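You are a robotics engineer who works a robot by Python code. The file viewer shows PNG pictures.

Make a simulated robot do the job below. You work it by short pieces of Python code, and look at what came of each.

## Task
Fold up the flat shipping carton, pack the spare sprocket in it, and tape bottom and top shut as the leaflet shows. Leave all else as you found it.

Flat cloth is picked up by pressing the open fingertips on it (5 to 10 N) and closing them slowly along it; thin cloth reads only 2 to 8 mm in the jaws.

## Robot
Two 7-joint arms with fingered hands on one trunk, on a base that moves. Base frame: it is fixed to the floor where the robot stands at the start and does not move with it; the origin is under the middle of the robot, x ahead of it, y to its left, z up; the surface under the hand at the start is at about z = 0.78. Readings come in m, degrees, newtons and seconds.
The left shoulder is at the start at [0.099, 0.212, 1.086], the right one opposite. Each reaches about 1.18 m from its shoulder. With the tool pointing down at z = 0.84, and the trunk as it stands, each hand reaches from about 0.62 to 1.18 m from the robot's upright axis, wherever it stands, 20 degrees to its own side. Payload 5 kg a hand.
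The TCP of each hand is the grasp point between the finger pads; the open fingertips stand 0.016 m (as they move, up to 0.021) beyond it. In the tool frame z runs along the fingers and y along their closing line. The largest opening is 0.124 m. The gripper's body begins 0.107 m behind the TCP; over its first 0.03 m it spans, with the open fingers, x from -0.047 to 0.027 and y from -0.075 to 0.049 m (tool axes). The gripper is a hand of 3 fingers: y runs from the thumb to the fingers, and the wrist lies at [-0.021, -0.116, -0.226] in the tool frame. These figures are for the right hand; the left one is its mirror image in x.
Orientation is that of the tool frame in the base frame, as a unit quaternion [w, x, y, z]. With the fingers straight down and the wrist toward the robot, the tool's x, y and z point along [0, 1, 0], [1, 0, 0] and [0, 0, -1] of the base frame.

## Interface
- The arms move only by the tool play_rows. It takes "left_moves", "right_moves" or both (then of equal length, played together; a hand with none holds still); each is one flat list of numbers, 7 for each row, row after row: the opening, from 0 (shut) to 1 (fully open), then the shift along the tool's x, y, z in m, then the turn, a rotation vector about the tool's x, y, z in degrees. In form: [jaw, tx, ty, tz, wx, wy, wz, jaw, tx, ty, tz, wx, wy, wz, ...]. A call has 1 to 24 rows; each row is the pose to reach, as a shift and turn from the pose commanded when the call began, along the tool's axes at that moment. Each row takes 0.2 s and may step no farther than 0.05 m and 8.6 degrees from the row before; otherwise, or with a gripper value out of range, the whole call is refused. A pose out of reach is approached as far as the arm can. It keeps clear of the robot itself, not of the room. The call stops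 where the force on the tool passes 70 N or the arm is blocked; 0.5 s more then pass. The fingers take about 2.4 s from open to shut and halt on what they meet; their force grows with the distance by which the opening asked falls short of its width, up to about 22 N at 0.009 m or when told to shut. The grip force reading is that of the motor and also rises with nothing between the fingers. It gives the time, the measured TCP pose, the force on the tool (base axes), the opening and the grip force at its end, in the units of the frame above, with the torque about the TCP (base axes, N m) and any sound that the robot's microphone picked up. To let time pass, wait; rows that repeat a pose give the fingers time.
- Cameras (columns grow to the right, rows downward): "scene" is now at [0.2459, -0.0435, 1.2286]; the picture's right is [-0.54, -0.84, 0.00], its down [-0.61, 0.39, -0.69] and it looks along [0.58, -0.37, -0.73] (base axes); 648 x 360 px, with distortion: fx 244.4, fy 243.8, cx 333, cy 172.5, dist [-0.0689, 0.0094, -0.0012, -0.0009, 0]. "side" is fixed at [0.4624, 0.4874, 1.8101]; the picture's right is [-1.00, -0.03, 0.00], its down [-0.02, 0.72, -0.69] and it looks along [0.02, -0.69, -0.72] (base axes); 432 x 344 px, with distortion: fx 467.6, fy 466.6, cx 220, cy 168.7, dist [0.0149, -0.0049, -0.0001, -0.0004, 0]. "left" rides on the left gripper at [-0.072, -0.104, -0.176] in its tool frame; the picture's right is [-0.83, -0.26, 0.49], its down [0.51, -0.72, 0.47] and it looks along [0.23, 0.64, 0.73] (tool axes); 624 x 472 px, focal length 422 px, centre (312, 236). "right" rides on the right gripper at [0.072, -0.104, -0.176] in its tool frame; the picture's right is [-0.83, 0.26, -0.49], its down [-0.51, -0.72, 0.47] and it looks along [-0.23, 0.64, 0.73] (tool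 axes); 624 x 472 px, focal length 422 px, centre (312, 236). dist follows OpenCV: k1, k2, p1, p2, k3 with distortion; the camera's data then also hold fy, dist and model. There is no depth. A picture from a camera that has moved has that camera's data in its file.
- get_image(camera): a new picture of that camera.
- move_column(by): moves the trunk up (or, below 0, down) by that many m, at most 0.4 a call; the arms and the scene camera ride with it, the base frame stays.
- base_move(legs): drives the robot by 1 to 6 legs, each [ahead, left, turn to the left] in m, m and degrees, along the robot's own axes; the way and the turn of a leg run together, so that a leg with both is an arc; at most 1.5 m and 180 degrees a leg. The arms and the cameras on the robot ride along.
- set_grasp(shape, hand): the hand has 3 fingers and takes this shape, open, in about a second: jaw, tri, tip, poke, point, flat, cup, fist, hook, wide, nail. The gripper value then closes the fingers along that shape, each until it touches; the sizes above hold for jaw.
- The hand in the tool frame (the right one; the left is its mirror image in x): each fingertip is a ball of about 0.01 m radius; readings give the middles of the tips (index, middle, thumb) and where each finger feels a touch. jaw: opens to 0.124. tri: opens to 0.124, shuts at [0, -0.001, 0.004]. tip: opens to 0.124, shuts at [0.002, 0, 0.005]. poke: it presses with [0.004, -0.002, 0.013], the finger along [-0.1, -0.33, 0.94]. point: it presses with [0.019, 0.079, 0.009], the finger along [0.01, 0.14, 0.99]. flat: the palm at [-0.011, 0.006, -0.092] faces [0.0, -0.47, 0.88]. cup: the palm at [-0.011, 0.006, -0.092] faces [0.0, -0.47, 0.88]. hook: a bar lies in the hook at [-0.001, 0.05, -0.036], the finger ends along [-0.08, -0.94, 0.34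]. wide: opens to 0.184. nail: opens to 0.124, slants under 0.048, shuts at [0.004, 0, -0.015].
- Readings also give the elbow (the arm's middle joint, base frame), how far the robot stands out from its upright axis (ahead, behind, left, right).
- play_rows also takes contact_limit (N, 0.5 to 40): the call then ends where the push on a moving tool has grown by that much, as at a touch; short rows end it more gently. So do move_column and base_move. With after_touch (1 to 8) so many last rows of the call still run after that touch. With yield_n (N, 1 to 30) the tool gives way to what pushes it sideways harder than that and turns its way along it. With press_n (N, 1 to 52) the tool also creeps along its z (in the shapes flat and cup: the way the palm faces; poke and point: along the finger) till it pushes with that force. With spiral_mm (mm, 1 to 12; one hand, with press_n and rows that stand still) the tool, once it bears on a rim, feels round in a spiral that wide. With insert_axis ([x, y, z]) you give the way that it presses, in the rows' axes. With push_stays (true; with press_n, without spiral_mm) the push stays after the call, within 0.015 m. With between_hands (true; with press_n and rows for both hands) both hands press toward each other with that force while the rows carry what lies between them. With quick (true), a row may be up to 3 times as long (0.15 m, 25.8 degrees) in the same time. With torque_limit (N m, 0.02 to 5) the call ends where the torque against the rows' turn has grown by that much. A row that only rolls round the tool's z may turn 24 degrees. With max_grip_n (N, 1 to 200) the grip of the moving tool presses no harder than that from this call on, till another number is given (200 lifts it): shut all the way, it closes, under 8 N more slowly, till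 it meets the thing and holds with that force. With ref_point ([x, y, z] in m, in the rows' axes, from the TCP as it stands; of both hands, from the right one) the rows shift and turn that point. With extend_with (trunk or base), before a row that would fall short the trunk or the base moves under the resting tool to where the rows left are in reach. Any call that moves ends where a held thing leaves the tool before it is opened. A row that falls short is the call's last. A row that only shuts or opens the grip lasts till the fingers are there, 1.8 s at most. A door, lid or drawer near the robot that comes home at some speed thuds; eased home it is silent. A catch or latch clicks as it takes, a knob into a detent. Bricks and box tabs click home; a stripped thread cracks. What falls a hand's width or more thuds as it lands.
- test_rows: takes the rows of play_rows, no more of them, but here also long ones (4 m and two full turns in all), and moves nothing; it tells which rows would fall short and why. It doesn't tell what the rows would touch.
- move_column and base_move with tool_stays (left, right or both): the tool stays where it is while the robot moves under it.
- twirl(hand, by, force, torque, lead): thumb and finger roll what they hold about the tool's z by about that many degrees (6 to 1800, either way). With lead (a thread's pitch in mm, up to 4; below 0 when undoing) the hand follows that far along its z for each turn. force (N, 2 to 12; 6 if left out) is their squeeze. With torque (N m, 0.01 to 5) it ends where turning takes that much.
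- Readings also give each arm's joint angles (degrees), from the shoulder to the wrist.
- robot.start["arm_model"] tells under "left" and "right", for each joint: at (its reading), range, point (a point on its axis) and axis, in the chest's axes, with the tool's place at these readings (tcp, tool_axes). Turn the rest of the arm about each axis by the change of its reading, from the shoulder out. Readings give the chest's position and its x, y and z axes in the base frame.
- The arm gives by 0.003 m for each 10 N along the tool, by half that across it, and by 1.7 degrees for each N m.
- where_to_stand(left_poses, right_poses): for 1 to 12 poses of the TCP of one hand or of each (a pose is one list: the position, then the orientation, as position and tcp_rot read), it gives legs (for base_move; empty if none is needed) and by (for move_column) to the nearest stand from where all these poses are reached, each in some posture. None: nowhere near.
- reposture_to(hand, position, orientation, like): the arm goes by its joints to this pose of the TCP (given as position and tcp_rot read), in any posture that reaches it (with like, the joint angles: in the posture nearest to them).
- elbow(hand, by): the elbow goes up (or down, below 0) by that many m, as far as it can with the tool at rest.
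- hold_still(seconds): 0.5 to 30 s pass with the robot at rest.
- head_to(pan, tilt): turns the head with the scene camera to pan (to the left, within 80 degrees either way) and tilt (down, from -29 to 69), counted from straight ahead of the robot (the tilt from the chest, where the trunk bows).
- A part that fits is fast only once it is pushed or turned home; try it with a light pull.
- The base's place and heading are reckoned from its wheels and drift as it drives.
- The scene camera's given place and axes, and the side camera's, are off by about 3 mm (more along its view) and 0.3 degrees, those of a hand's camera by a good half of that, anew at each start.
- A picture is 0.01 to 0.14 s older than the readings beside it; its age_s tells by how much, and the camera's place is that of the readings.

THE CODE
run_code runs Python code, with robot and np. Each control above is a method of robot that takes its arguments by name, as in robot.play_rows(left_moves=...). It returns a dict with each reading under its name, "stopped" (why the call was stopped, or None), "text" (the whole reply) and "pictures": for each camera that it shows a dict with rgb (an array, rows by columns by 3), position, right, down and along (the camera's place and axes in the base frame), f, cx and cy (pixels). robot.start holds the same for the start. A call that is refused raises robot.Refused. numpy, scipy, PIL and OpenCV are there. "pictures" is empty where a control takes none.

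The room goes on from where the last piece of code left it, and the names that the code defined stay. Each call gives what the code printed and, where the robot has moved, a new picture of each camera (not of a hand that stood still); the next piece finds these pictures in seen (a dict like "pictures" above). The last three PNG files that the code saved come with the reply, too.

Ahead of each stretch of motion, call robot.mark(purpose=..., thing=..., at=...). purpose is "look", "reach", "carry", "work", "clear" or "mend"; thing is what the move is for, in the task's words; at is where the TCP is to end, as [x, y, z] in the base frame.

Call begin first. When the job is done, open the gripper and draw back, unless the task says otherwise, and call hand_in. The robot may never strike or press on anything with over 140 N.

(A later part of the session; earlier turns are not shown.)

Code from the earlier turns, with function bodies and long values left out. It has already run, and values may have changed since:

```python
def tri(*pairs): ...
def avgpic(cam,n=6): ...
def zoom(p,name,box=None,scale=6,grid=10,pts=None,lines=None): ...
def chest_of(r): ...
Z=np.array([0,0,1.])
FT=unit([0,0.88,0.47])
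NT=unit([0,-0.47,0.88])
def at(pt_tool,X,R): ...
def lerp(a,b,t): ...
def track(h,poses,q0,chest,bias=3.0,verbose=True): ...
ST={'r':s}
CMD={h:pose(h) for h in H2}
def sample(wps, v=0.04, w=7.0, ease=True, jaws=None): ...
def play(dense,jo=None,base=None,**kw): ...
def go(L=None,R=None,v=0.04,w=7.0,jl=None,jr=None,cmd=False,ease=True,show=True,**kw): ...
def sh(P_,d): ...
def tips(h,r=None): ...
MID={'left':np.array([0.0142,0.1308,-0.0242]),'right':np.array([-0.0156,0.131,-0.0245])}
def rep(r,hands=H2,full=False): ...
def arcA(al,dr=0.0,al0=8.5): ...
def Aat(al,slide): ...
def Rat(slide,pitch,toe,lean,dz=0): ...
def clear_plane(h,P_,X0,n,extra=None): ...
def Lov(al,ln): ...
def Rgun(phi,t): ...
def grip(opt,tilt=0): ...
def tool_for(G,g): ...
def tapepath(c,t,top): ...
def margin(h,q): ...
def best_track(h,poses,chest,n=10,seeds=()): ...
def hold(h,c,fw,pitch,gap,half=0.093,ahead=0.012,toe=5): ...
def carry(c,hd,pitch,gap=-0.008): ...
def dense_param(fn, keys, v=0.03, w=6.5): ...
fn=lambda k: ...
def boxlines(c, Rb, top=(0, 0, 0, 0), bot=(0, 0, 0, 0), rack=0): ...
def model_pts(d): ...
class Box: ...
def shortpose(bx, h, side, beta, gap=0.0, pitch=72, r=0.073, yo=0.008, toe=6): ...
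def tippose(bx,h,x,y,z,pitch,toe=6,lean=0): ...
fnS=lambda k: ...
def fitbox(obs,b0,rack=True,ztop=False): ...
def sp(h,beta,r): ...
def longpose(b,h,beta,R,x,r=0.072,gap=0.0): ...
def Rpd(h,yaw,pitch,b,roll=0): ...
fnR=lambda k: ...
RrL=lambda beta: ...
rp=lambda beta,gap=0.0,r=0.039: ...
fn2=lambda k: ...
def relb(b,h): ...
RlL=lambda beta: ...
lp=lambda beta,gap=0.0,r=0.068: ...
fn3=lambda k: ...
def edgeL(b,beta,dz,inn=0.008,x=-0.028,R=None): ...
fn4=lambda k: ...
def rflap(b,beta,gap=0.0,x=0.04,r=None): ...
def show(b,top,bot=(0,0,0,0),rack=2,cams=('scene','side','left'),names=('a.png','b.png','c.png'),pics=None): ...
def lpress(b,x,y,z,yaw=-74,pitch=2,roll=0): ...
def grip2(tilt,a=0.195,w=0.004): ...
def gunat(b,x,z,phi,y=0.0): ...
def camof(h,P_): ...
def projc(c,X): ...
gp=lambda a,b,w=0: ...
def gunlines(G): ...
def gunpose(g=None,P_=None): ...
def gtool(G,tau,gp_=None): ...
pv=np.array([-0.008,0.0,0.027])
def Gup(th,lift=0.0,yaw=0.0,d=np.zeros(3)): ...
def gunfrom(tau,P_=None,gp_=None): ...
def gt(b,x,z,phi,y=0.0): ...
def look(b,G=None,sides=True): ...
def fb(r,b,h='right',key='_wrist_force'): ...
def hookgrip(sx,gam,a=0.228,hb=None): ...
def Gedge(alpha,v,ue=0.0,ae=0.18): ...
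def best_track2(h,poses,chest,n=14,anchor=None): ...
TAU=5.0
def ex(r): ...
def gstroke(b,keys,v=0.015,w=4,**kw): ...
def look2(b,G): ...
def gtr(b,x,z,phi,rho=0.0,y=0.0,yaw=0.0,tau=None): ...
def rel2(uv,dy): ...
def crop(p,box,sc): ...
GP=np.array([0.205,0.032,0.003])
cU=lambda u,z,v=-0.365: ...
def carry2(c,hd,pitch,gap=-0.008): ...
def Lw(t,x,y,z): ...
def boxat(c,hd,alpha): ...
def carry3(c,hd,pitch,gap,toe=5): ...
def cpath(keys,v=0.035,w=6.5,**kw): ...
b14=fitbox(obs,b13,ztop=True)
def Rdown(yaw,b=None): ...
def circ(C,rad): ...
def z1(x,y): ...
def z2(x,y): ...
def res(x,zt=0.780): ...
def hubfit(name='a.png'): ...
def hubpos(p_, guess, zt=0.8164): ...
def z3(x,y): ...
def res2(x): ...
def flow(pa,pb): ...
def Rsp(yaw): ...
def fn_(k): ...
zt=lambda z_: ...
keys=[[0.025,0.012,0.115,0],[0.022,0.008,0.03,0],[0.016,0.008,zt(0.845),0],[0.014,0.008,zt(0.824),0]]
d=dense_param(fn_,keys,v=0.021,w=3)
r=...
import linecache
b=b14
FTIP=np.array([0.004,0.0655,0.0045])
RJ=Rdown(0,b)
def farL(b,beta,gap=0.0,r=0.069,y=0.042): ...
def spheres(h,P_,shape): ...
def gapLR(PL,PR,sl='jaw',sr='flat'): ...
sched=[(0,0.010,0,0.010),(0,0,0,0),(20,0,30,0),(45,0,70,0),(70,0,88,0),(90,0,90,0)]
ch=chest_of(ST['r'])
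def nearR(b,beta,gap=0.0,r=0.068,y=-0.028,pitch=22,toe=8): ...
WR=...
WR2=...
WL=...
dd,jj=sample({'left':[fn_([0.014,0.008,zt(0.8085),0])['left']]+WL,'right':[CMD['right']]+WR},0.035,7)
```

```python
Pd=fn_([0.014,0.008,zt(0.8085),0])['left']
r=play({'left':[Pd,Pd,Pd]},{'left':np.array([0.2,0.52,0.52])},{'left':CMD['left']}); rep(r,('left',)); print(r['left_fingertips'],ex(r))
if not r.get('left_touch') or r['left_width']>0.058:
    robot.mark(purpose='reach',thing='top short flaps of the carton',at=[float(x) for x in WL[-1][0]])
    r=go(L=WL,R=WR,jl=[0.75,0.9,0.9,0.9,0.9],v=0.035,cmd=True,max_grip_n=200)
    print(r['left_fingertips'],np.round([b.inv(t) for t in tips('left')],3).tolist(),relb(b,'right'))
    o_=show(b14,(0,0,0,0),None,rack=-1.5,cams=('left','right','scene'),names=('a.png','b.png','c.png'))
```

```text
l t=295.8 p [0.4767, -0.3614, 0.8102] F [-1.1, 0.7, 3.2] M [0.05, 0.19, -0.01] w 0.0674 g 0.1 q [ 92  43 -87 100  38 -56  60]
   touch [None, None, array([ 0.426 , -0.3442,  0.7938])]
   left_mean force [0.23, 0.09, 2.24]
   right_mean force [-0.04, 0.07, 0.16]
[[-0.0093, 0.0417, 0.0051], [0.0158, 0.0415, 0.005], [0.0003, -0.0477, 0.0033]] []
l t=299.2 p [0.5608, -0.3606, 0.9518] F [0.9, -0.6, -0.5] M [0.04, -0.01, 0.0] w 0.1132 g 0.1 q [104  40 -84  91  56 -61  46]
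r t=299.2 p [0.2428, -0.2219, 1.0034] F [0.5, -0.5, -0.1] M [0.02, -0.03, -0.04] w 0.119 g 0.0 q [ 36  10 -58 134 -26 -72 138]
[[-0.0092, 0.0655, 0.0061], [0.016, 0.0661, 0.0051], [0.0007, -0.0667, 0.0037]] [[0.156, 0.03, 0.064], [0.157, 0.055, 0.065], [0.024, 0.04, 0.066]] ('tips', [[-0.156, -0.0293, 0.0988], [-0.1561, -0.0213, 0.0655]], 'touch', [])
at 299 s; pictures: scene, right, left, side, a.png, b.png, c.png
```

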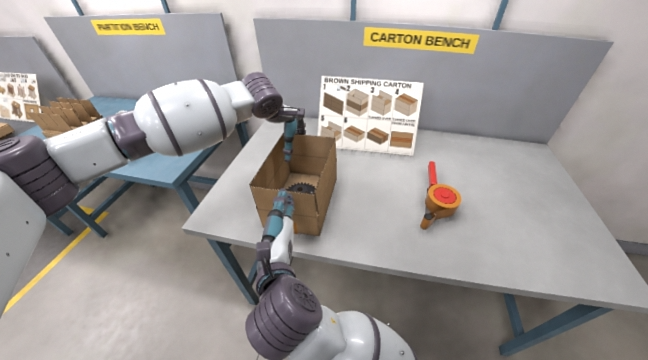

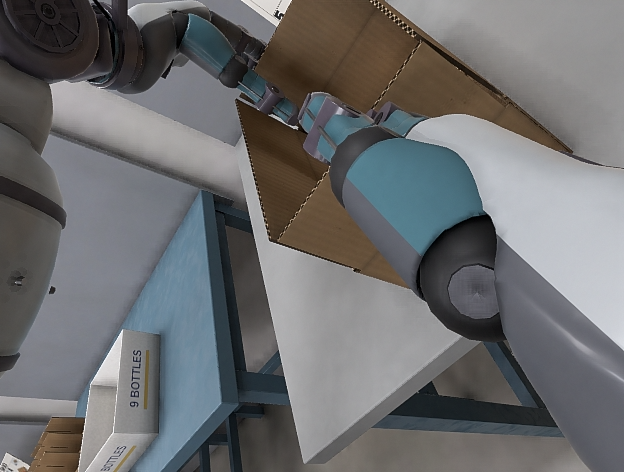

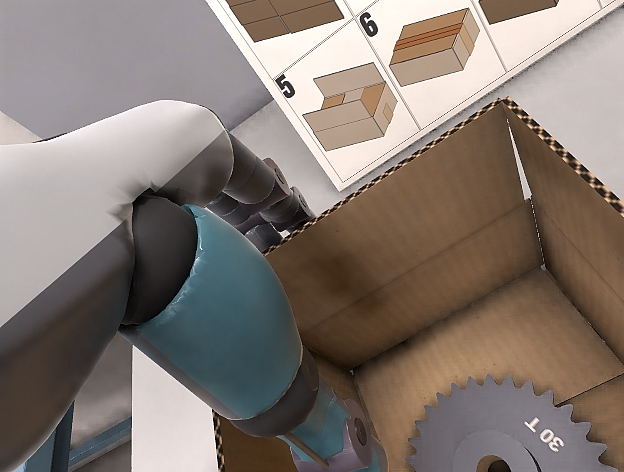

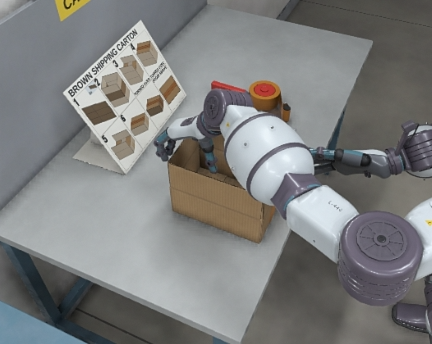

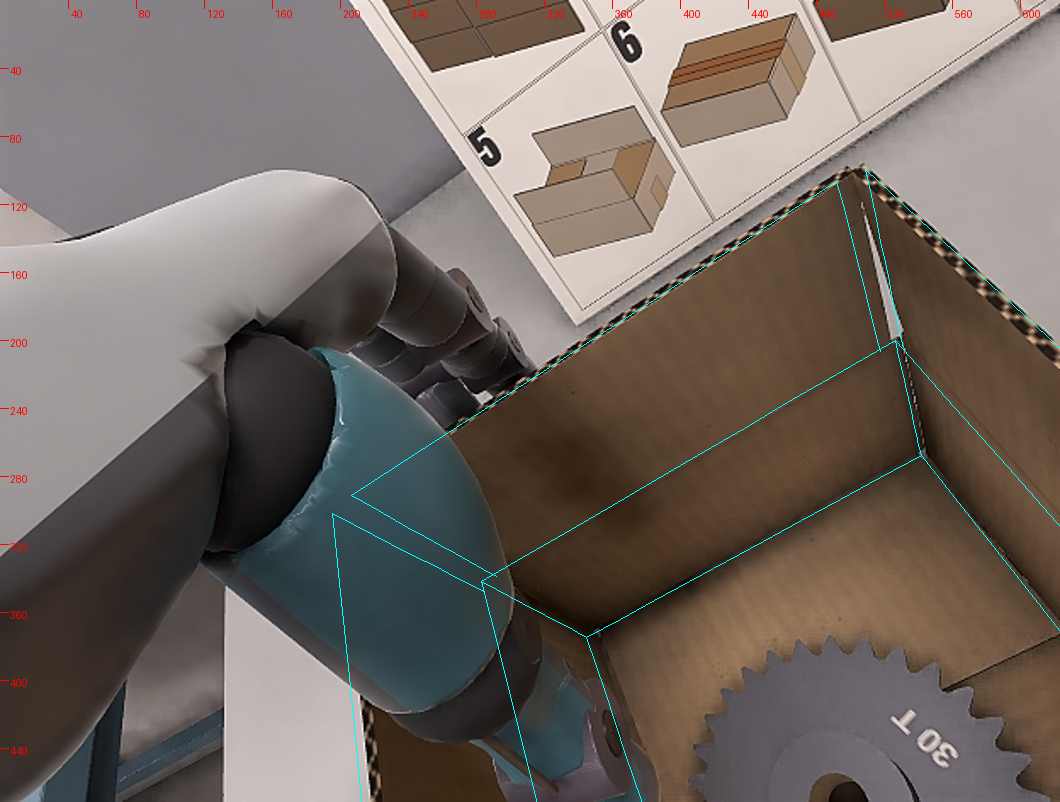

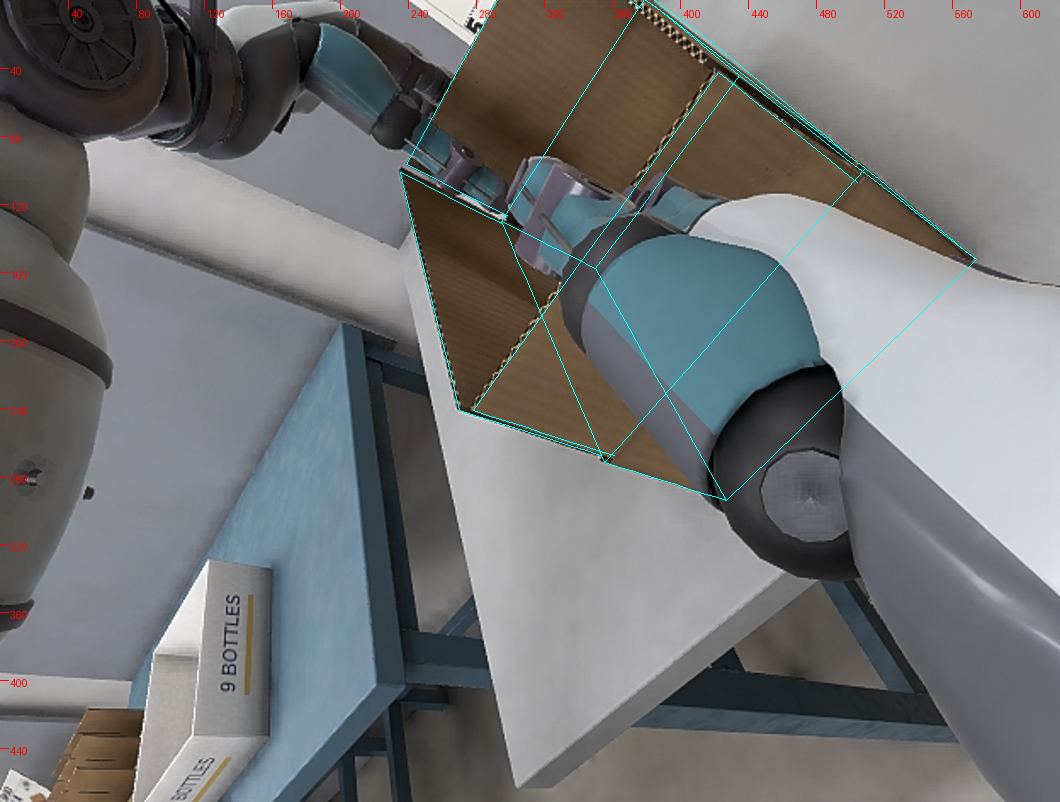

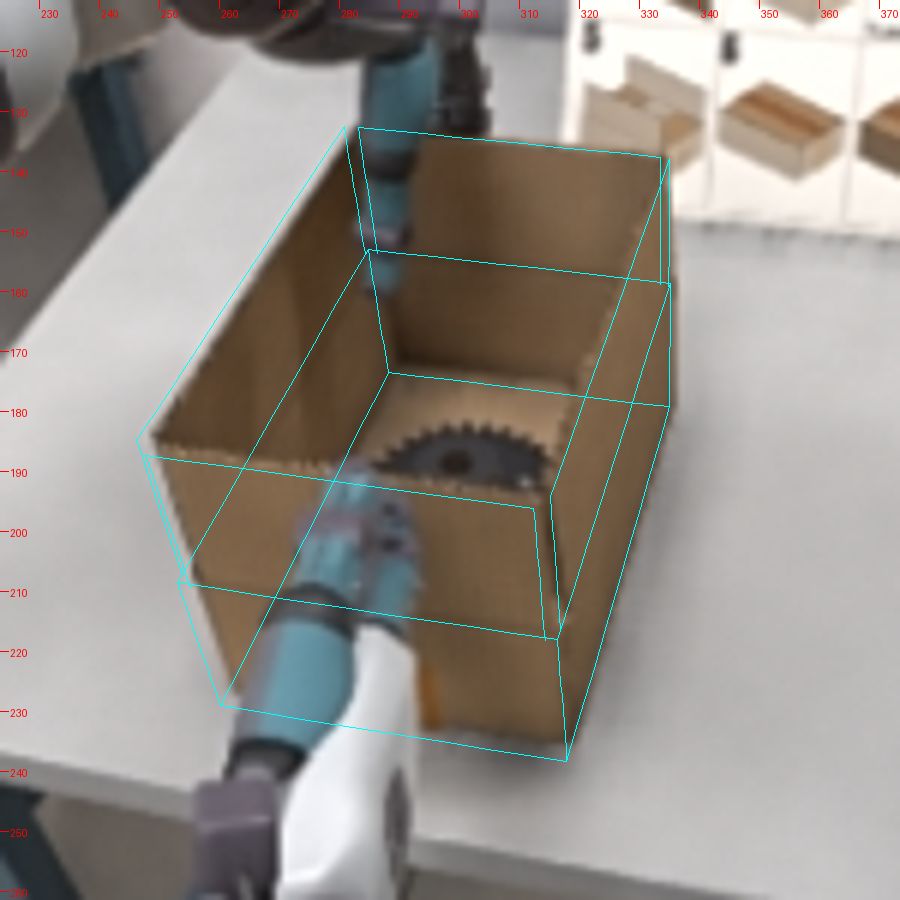

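```python
fn5=lambda k:{'left':farL(b,k[0],k[1]),'right':nearR(b,k[2],k[3])}
robot.mark(purpose='work',thing='top short flaps of the carton',at=[float(x) for x in farL(b,92)[0]])
d=dense_param(fn5,[(0,0.014,0,0.014),(1,0,1,0),(22,-0.001,32,-0.001),(46,-0.001,70,-0.002)],v=0.012,w=4)
r=play(d,None,dict(CMD)); rep(r); print(fb(r,b,'left'),fb(r,b,'right'),relb(b,'left'),relb(b,'right'))
if not r['stopped'] and np.linalg.norm(r['left_wrist_force'])<7 and np.linalg.norm(r['right_wrist_force'])<7:
    o_=show(b14,(46,70,0,0),None,rack=-1.5,cams=('left','right','scene'),names=('a.png','b.png','c.png'))
```

```text
STOPPED: stopped in row 8 (right hand): the force on the tool passed its limit at 72 N (the readings are from after the stop); the commanded pose is now the measured one
l t=301.2 p [0.5391, -0.3386, 0.9563] F [17.5, -0.4, 3.0] M [-0.11, -0.12, 0.44] w 0.1039 g 0.1 q [103  44 -83  96  54 -64  51]
   touch [array([ 0.582 , -0.365 ,  0.9498]), array([ 0.5822, -0.3433,  0.9512]), None]
r t=301.2 p [0.2793, -0.2503, 1.0106] F [-16.7, 4.0, 4.8] M [-0.49, 0.82, -2.3] w 0.119 g 0.1 q [ 39   4 -55 131 -30 -84 138]
   touch [None, array([ 0.3179, -0.3941,  0.9527]), None]
   stops so far 1, the hardest at 72 N
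(array([16.22,  6.59,  3.  ]), array([-0.053, -0.154,  0.44 ])) (array([-16.91,  -2.97,   4.8 ]), array([-0.776,  0.558, -2.3  ])) ('tips', [[0.1178, 0.0456, 0.0673], [0.1111, 0.0666, 0.0698]], 'touch', [[0.1118, 0.0437, 0.0681], [0.1033, 0.0637, 0.0695], None]) ('tips', [[-0.1276, -0.0593, 0.1033], [-0.1288, -0.0825, 0.0704]], 'touch', [None, [-0.119, -0.0879, 0.071], None])
at 301 s; hardest force stop 72 N; pictures: scene, right, left, side
```

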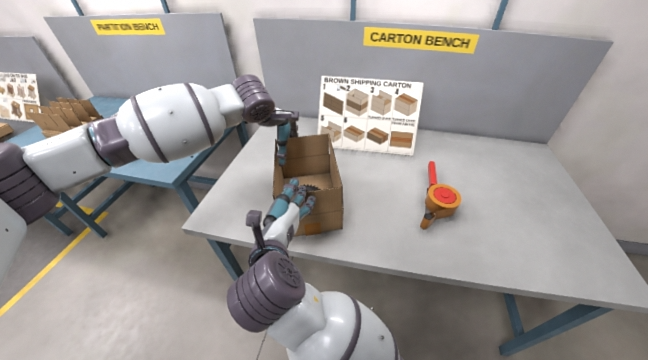

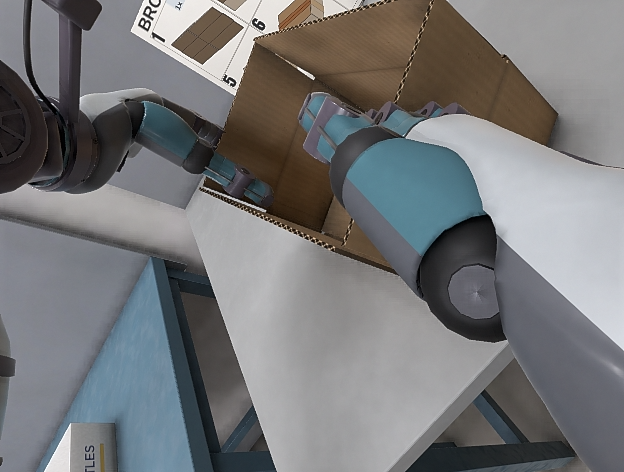

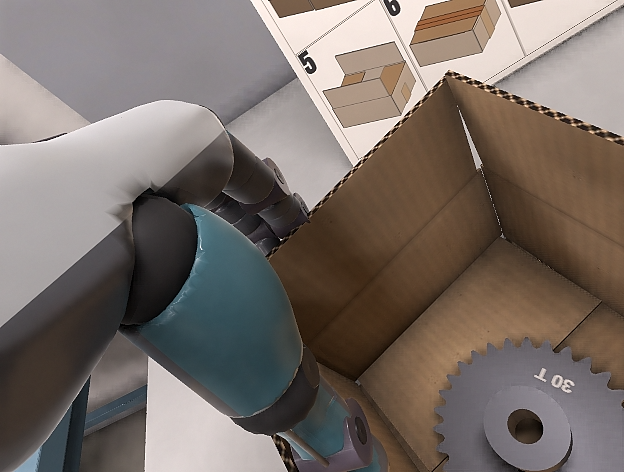

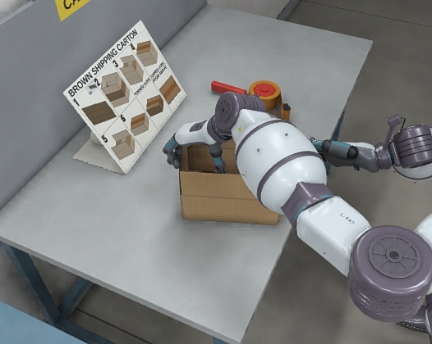

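```python
Q={c_:avgpic(c_,3) for c_ in ['scene','side','left','right']}
zoom(Q['left'],'a.png',(250,40,624,472),2.4,20)
zoom(Q['right'],'b.png',(170,0,580,300),2.8,20)
zoom(Q['scene'],'c.png',(255,115,365,245),7.5,10)
print(ST['r']['text'])
```

```text
time: 301.2
left_position: [0.5391, -0.3386, 0.9563]
left_tcp_rot: [0.004, 0.82, 0.573, -0.001]
left_wrist_force: [17.5, -0.4, 3.0]
left_moment: [-0.11, -0.12, 0.44]
left_width: 0.1039
left_gripper_force: 0.1
left_shape: jaw
left_fingertips: [[-0.0084, 0.0554, 0.0076], [0.0129, 0.05, 0.005], [0.0005, -0.0658, 0.0043]]
left_touch: [[-0.01, 0.0493, 0.0068], [0.0104, 0.0421, 0.0053], -]
left_joint angles: [103.3, 43.5, -82.8, 96.4, 53.5, -63.9, 50.9]
left_elbow: [0.2126, 0.104, 1.1882]
right_position: [0.2793, -0.2503, 1.0106]
right_tcp_rot: [-0.322, 0.769, 0.096, 0.544]
right_wrist_force: [-16.7, 4.0, 4.8]
right_moment: [-0.49, 0.82, -2.3]
right_width: 0.119
right_gripper_force: 0.1
right_shape: flat
right_fingertips: [[0.0165, 0.1193, -0.0306], [-0.0128, 0.1431, -0.0445], [0.051, 0.0688, -0.0579]]
right_touch: [-, [-0.0078, 0.1532, -0.0447], -]
right_joint angles: [38.6, 4.2, -54.8, 130.9, -30.0, -83.5, 138.1]
right_elbow: [-0.1682, -0.5638, 0.8003]
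left joints allow a turn about the tool's z of: [190.0, -140.0]
right joints allow a turn about the tool's z of: [90.0, -360.0]
trunk travel left (down, up): [-0.454, 0.109]
robot x, y, heading: [-0.316, -0.3077, -11.8]
stands out: [0.932, 0.26, 0.6, 0.314]
chest position: [-0.2666, -0.3213, 1.2683]
chest axes: [[0.885, -0.1862, -0.4268], [0.2058, 0.9786, -0.0001], [0.4176, -0.0878, 0.9044]]
head pan, tilt: [0.0, 42.1]
stops so far: 1, the hardest at 72 N
stopped in row 8 (right hand): the force on the tool passed its limit at 72 N (the readings are from after the stop); the commanded pose is now the measured one
at 301 s; pictures: a.png, b.png, c.png
```

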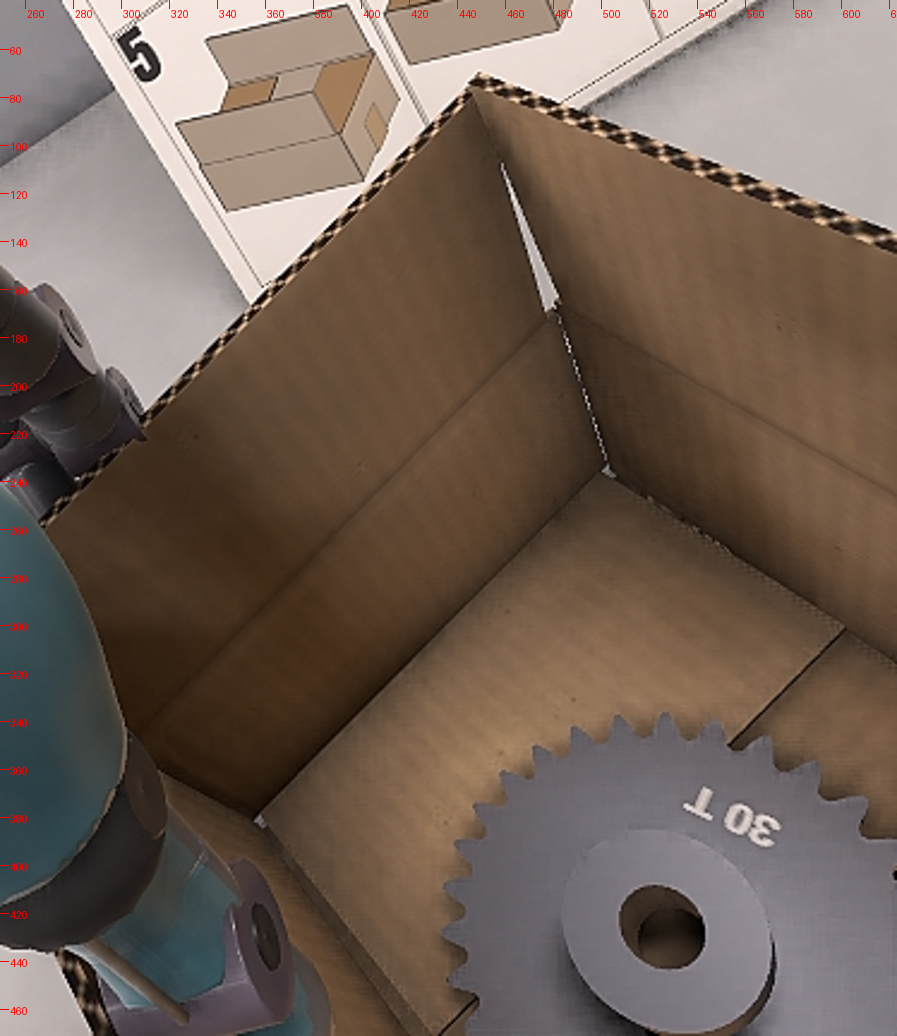

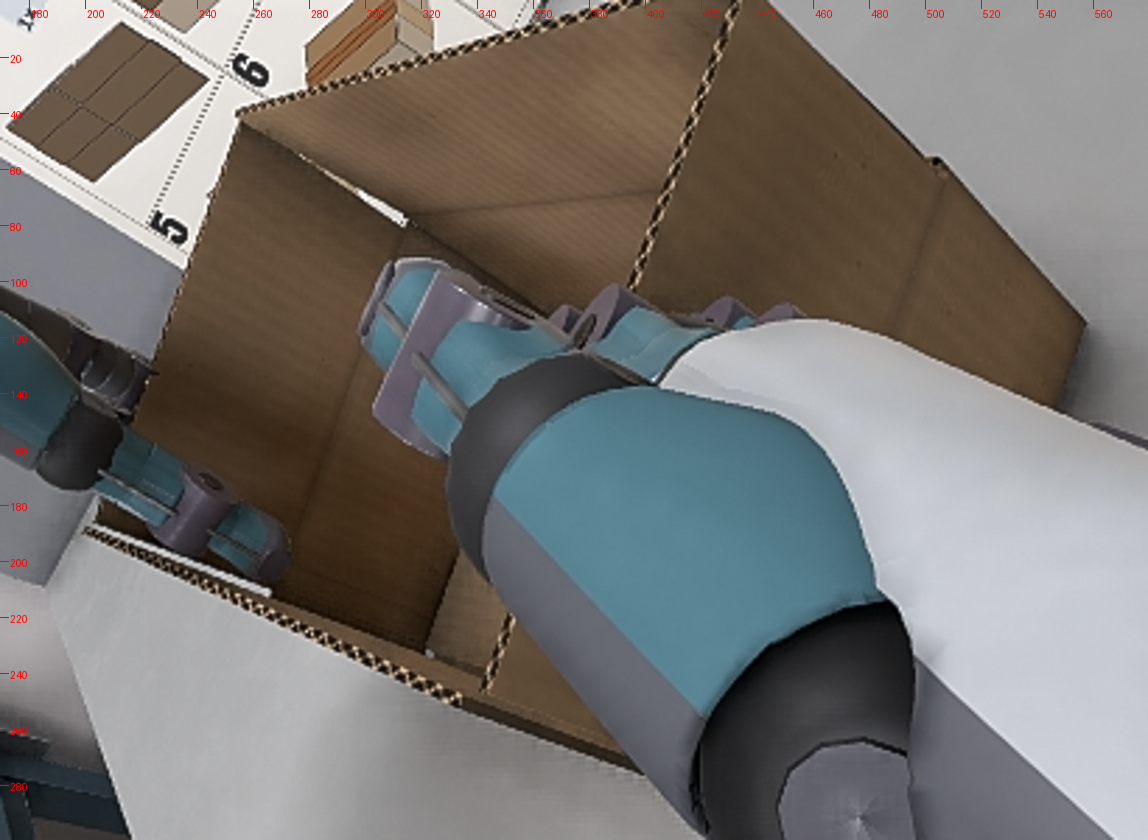

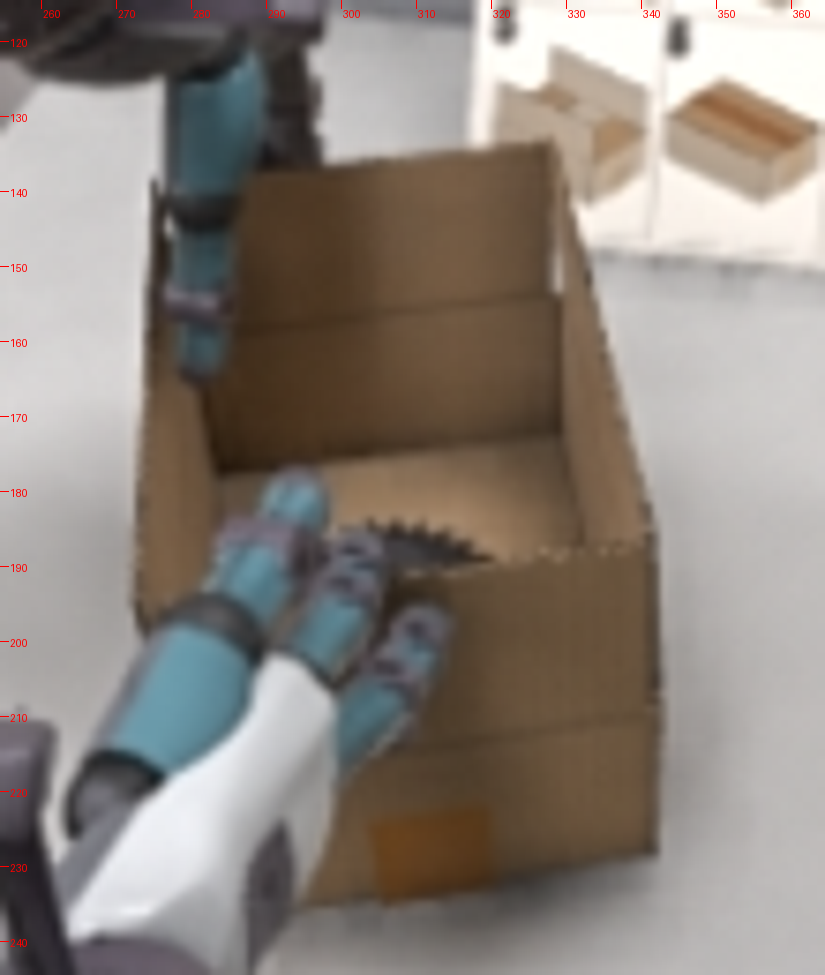

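```python
Ln,Rn=Q['left'],Q['right']
obs=[(Ln,(480.4,166.3),(0.130,-0.090,0)),(Ln,(503.3,236.7),(0.130,-0.090,-0.096)),(Ln,(358.3,381.7),(0.130,0.090,-0.096)),
     (Rn,(505,57.1),(-0.133,-0.092,0)),(Rn,(558.2,115),(-0.133,-0.092,-0.1017)),(Rn,(314.6,78.6),(0.130,-0.090,0)),(Rn,(266.4,212.1),(0.131,0.090,0)),(Rn,(323.6,233.2),(0.130,0.090,-0.096))]
obs=[(p_,np.array(uv),X) for p_,uv,X in obs]
b15=fitbox(obs,Box(b14.c[:2],-2,b14.top))
b=b15
print('far-right top corner',np.round(b.inv(tri((Ln,np.array([448,72.5])),(Rn,np.array([255.5,41])))[0]),4))
print('left tips',np.round([b.inv(t) for t in tips('left')],3).tolist(),'right tips',np.round([b.inv(t) for t in tips('right')],3).tolist())
Rb=np.column_stack([b.x,b.y,Z]); print('right f',np.round(Rb.T@CMD['right'][1]@FT,2),'n',np.round(Rb.T@CMD['right'][1]@NT,2),'nominal mid',np.round(b.inv(CMD['right'][0]+CMD['right'][1]@MID['right']),3),'left nominal',np.round(b.inv(CMD['left'][0]+CMD['left'][1]@FTIP),3))
o_=show(b15,(3,3,0,4),None,rack=-1.5,cams=('left','right','side'),names=('a.png','b.png','c.png'),pics=Q)
```

```text
[ 0.4517 -0.3867 -3.6451 -3.3409  0.8817] [ 0.1735 -0.3859] res [-1.5  2.3 -2.3 -1.4 -2.1  2.9  1.2  0.   0.8  0.8  0.6 -3.2  0.6 -2.1 -0.7 -2.2]
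far-right top corner [ 0.1305 -0.0862  0.0914]
left tips [[0.135, 0.03, 0.067], [0.136, 0.052, 0.07], [0.021, 0.073, 0.07]] right tips [[-0.131, 0.014, 0.103], [-0.14, -0.007, 0.07], [-0.165, 0.028, 0.159]]
right f [ 0.83 -0.35 -0.44] n [0.39 0.92 0.01] nominal mid [-0.133  0.015  0.069] left nominal [0.148 0.039 0.07 ]
at 301 s; pictures: a.png, b.png, c.png
```

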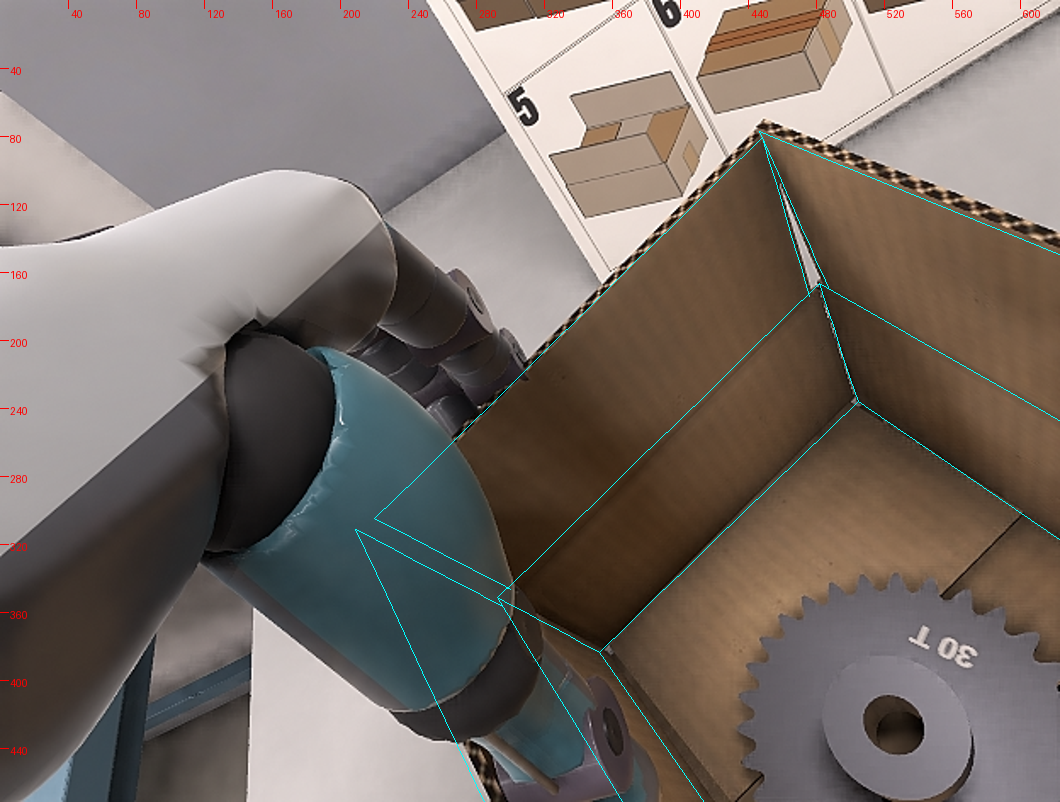

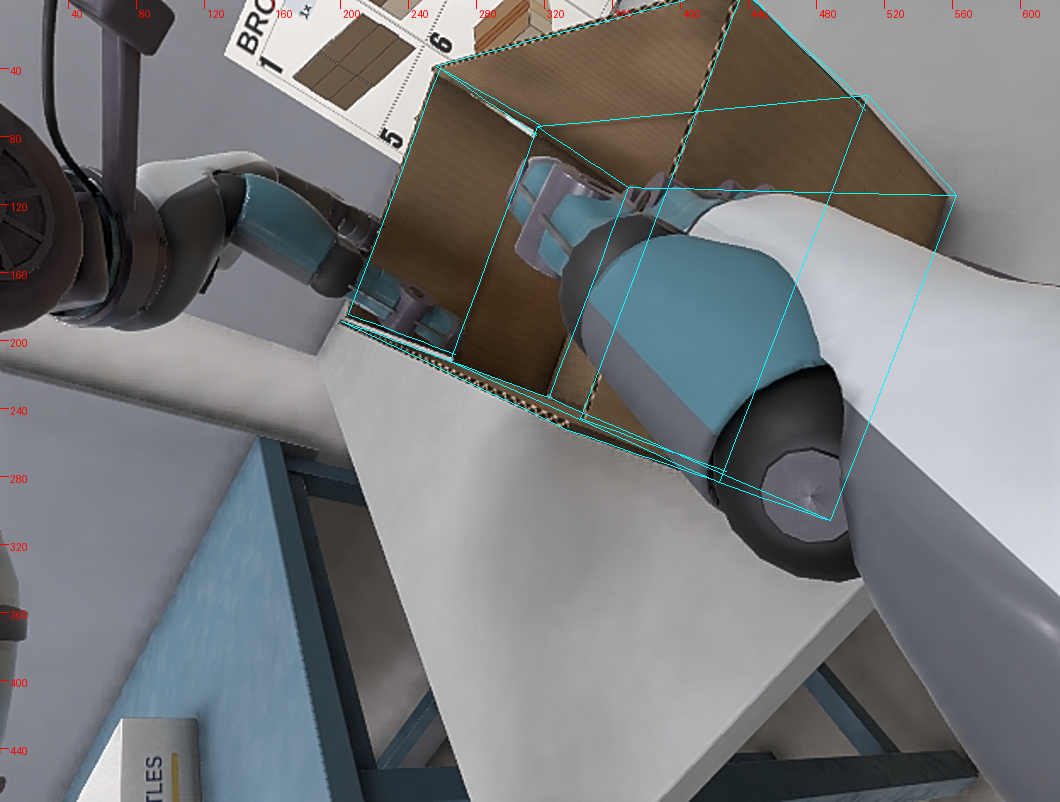

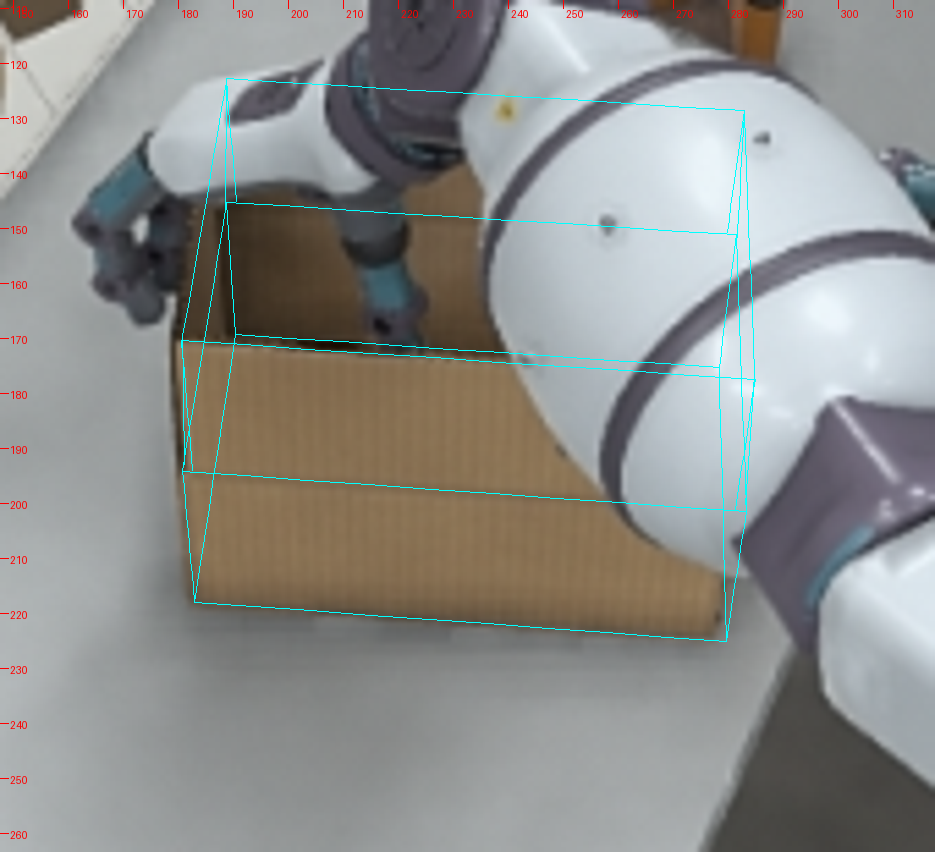

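```python
def farL(b,beta,gap=0.0,y=0.042,yaw=0.0,r=0.069):
    t=np.radians(beta); d=np.array([-np.sin(t),np.cos(t)]); n=np.array([np.cos(t),np.sin(t)])
    X=np.array([0.131,-0.003])+d*r+n*(0.0015+0.009+0.002*np.sin(t)**2+gap+0.012*abs(np.sin(np.radians(yaw))))
    return at(FTIP,b.P(X[0],y,X[1]),Rdown(yaw,b))
def nearR(b,beta,gap=0.0,y=-0.028,r=0.064,pitch=22,toe=-8):
    t=np.radians(beta); d=np.array([np.sin(t),np.cos(t)]); n=np.array([-np.cos(t),np.sin(t)])
    X=np.array([-0.131,-0.003])+d*r+n*(0.0015+0.010+gap)
    return tippose(b,'right',X[0],y,X[1],pitch+4*beta/90,toe)
THJ=np.array([0.0005,-0.0665,0.0037])
PL0,PR0=CMD['left'],CMD['right']
WL=[sh(PL0,b.x*0.014),farL(b,0,0.022,0.015,-8),farL(b,0,0.02,-0.02,8),farL(b,0,0.016,-0.036,14)]
WR=[sh(PR0,-b.x*0.022),lerp(sh(PR0,-b.x*0.035),nearR(b,0,0.03,-0.01),0.4),nearR(b,0,0.028,-0.025),nearR(b,0,0.022,-0.035)]
for PL_,PR_ in zip(WL,WR): print(np.round(b.inv(PL_[0]+PL_[1]@FTIP),3),np.round(b.inv(PL_[0]+PL_[1]@THJ),3),np.round(b.inv(PR_[0]+PR_[1]@MID['right']),3),gapLR(PL_,PR_))
Pp_=farL(b,0,0.012,-0.054,14); print(np.round(b.inv(Pp_[0]+Pp_[1]@THJ),3),gapLR(farL(b,22,0,-0.054,14),nearR(b,30,0,-0.035)))
ch=chest_of(ST['r'])
o=track('right',WR+[nearR(b,45),nearR(b,90)],ST['r']['right_joint angles'],ch)
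o=track('left',WL+[Pp_,farL(b,22,0,-0.054,14),farL(b,45),farL(b,90)],ST['r']['left_joint angles'],ch)
```

```text
[0.162 0.039 0.07 ] [0.035 0.073 0.071] [-0.155  0.015  0.069] (0.152, 0, 8)
[0.165 0.015 0.066] [0.034 0.03  0.067] [-0.17   0.004  0.065] (0.175, 2, 8)
[ 0.163 -0.02   0.066] [ 0.033 -0.042  0.067] [-0.17  -0.025  0.061] (0.175, 2, 8)
[ 0.16  -0.036  0.066] [ 0.033 -0.071  0.067] [-0.164 -0.035  0.061] (0.172, 2, 8)
[ 0.029 -0.089  0.067] (0.093, 8, 7)
r [ 32.   1. -53. 133. -33. -81. 133.] err 0.000 elbow [-0.39 -0.76  0.79] wrist [-0.27 -0.45  1.08]
r [ 28.   5. -50. 138. -28. -76. 126.] err 0.000 elbow [-0.42 -0.8   0.78] wrist [-0.28 -0.5   1.07]
r [ 26.  14. -44. 142. -14. -67. 119.] err 0.002 elbow [-0.42 -0.88  0.79] wrist [-0.26 -0.57  1.05]
r [ 24.  13. -41. 142. -12. -66. 116.] err 0.002 elbow [-0.43 -0.88  0.79] wrist [-0.25 -0.58  1.06]
r [ 31.   9. -37. 134.  -6. -67. 114.] err 0.000 elbow [-0.38 -0.84  0.79] wrist [-0.18 -0.55  1.06]
r [ 31.   8. -36. 128.  -4. -63. 112.] err 0.000 elbow [-0.39 -0.83  0.79] wrist [-0.15 -0.54  1.02]
l [103.  43. -82.  94.  54. -64.  49.] err 0.000 elbow [-0.22 -0.02  1.18] wrist [ 0.13 -0.28  1.18]
l [102.  38. -81.  93.  49. -70.  60.] err 0.000 elbow [-0.19 -0.05  1.18] wrist [ 0.14 -0.33  1.18]
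l [103.  29. -82.  89.  43. -82.  77.] err 0.000 elbow [-0.15 -0.11  1.17] wrist [ 0.16 -0.42  1.18]
l [104.  25. -83.  87.  43. -87.  83.] err 0.000 elbow [-0.13 -0.13  1.17] wrist [ 0.17 -0.45  1.18]
l [104.  24. -84.  86.  43. -87.  84.] err 0.000 elbow [-0.12 -0.14  1.18] wrist [ 0.18 -0.47  1.18]
l [104.  26. -85.  93.  43. -90.  89.] err 0.000 elbow [-0.13 -0.13  1.18] wrist [ 0.14 -0.48  1.18]
l [103.  42. -85. 106.  44. -78.  76.] err 0.000 elbow [-0.22 -0.02  1.18] wrist [ 0.07 -0.36  1.17]
l [ 99.  43. -86. 109.  40. -78.  79.] err 0.000 elbow [-0.23 -0.02  1.16] wrist [ 0.04 -0.37  1.12]
at 301 s; pictures: none, as the robot has not moved
```

```python
TOE=-14
nR=lambda b,beta,gap=0.0,y=-0.028: nearR(b,beta,gap,y,toe=TOE)
WR=[sh(PR0,-b.x*0.022),lerp(sh(PR0,-b.x*0.035),nR(b,0,0.03,-0.01),0.4),nR(b,0,0.028,-0.025),nR(b,0,0.02,-0.035)]
robot.mark(purpose='mend',thing='right top long flap of the carton',at=[float(x) for x in Pp_[0]])
r=go(L=WL,R=WR,v=0.022,w=5,cmd=True); print(r['left_fingertips'],r['right_fingertips'],fb(r,b,'left'),fb(r,b,'right'),ex(r))
if not r['stopped'] and np.linalg.norm(r['left_wrist_force'])<4:
    r=go(L=[Pp_],v=0.006,cmd=True); print(np.round([b.inv(t) for t in tips('left')],3).tolist(),fb(r,b,'left'),ex(r))
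Q={c_:avgpic(c_,2) for c_ in ['scene','left','right']}
o_=show(b15,(0,0,0,-5),None,rack=-1.5,cams=('left','right','scene'),names=('a.png','b.png','c.png'),pics=Q)
```

```text
l t=303.8 p [0.5376, -0.4491, 0.9499] F [-0.9, 0.3, -0.9] M [-0.01, 0.01, -0.02] w 0.1137 g 0.2 q [104  26 -84  87  44 -86  83]
r t=303.8 p [0.2342, -0.3008, 0.9831] F [-0.1, 0.9, 0.3] M [0.02, -0.01, 0.02] w 0.119 g 0.1 q [ 38  23 -53 139 -18 -69 134]
   stops so far 1, the hardest at 72 N
[[-0.0083, 0.0654, 0.005], [0.0162, 0.0654, 0.0049], [-0.0004, -0.0667, 0.0038]] [[0.0165, 0.1193, -0.0306], [-0.0142, 0.1305, -0.0234], [0.051, 0.0688, -0.0579]] (array([-0.92,  0.24, -0.9 ]), array([-0.011,  0.009, -0.02 ])) (array([-0.16,  0.89,  0.3 ]), array([ 0.021, -0.009,  0.02 ])) [('stops so far', '1, the hardest at 72 N')]
l t=305.3 p [0.5338, -0.4658, 0.9471] F [1.1, 3.1, -0.5] M [-0.06, 0.04, -0.15] w 0.1109 g 0.0 q [104  24 -84  87  43 -87  83]
   touch [None, None, array([ 0.4713, -0.4874,  0.9707])]
   stops so far 1, the hardest at 72 N
[[0.153, -0.068, 0.06], [0.147, -0.044, 0.06], [0.023, -0.087, 0.063]] (array([ 0.9 ,  3.16, -0.5 ]), array([-0.062,  0.036, -0.15 ])) [('stops so far', '1, the hardest at 72 N')]
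at 305 s; pictures: scene, right, left, side, a.png, b.png, c.png
```

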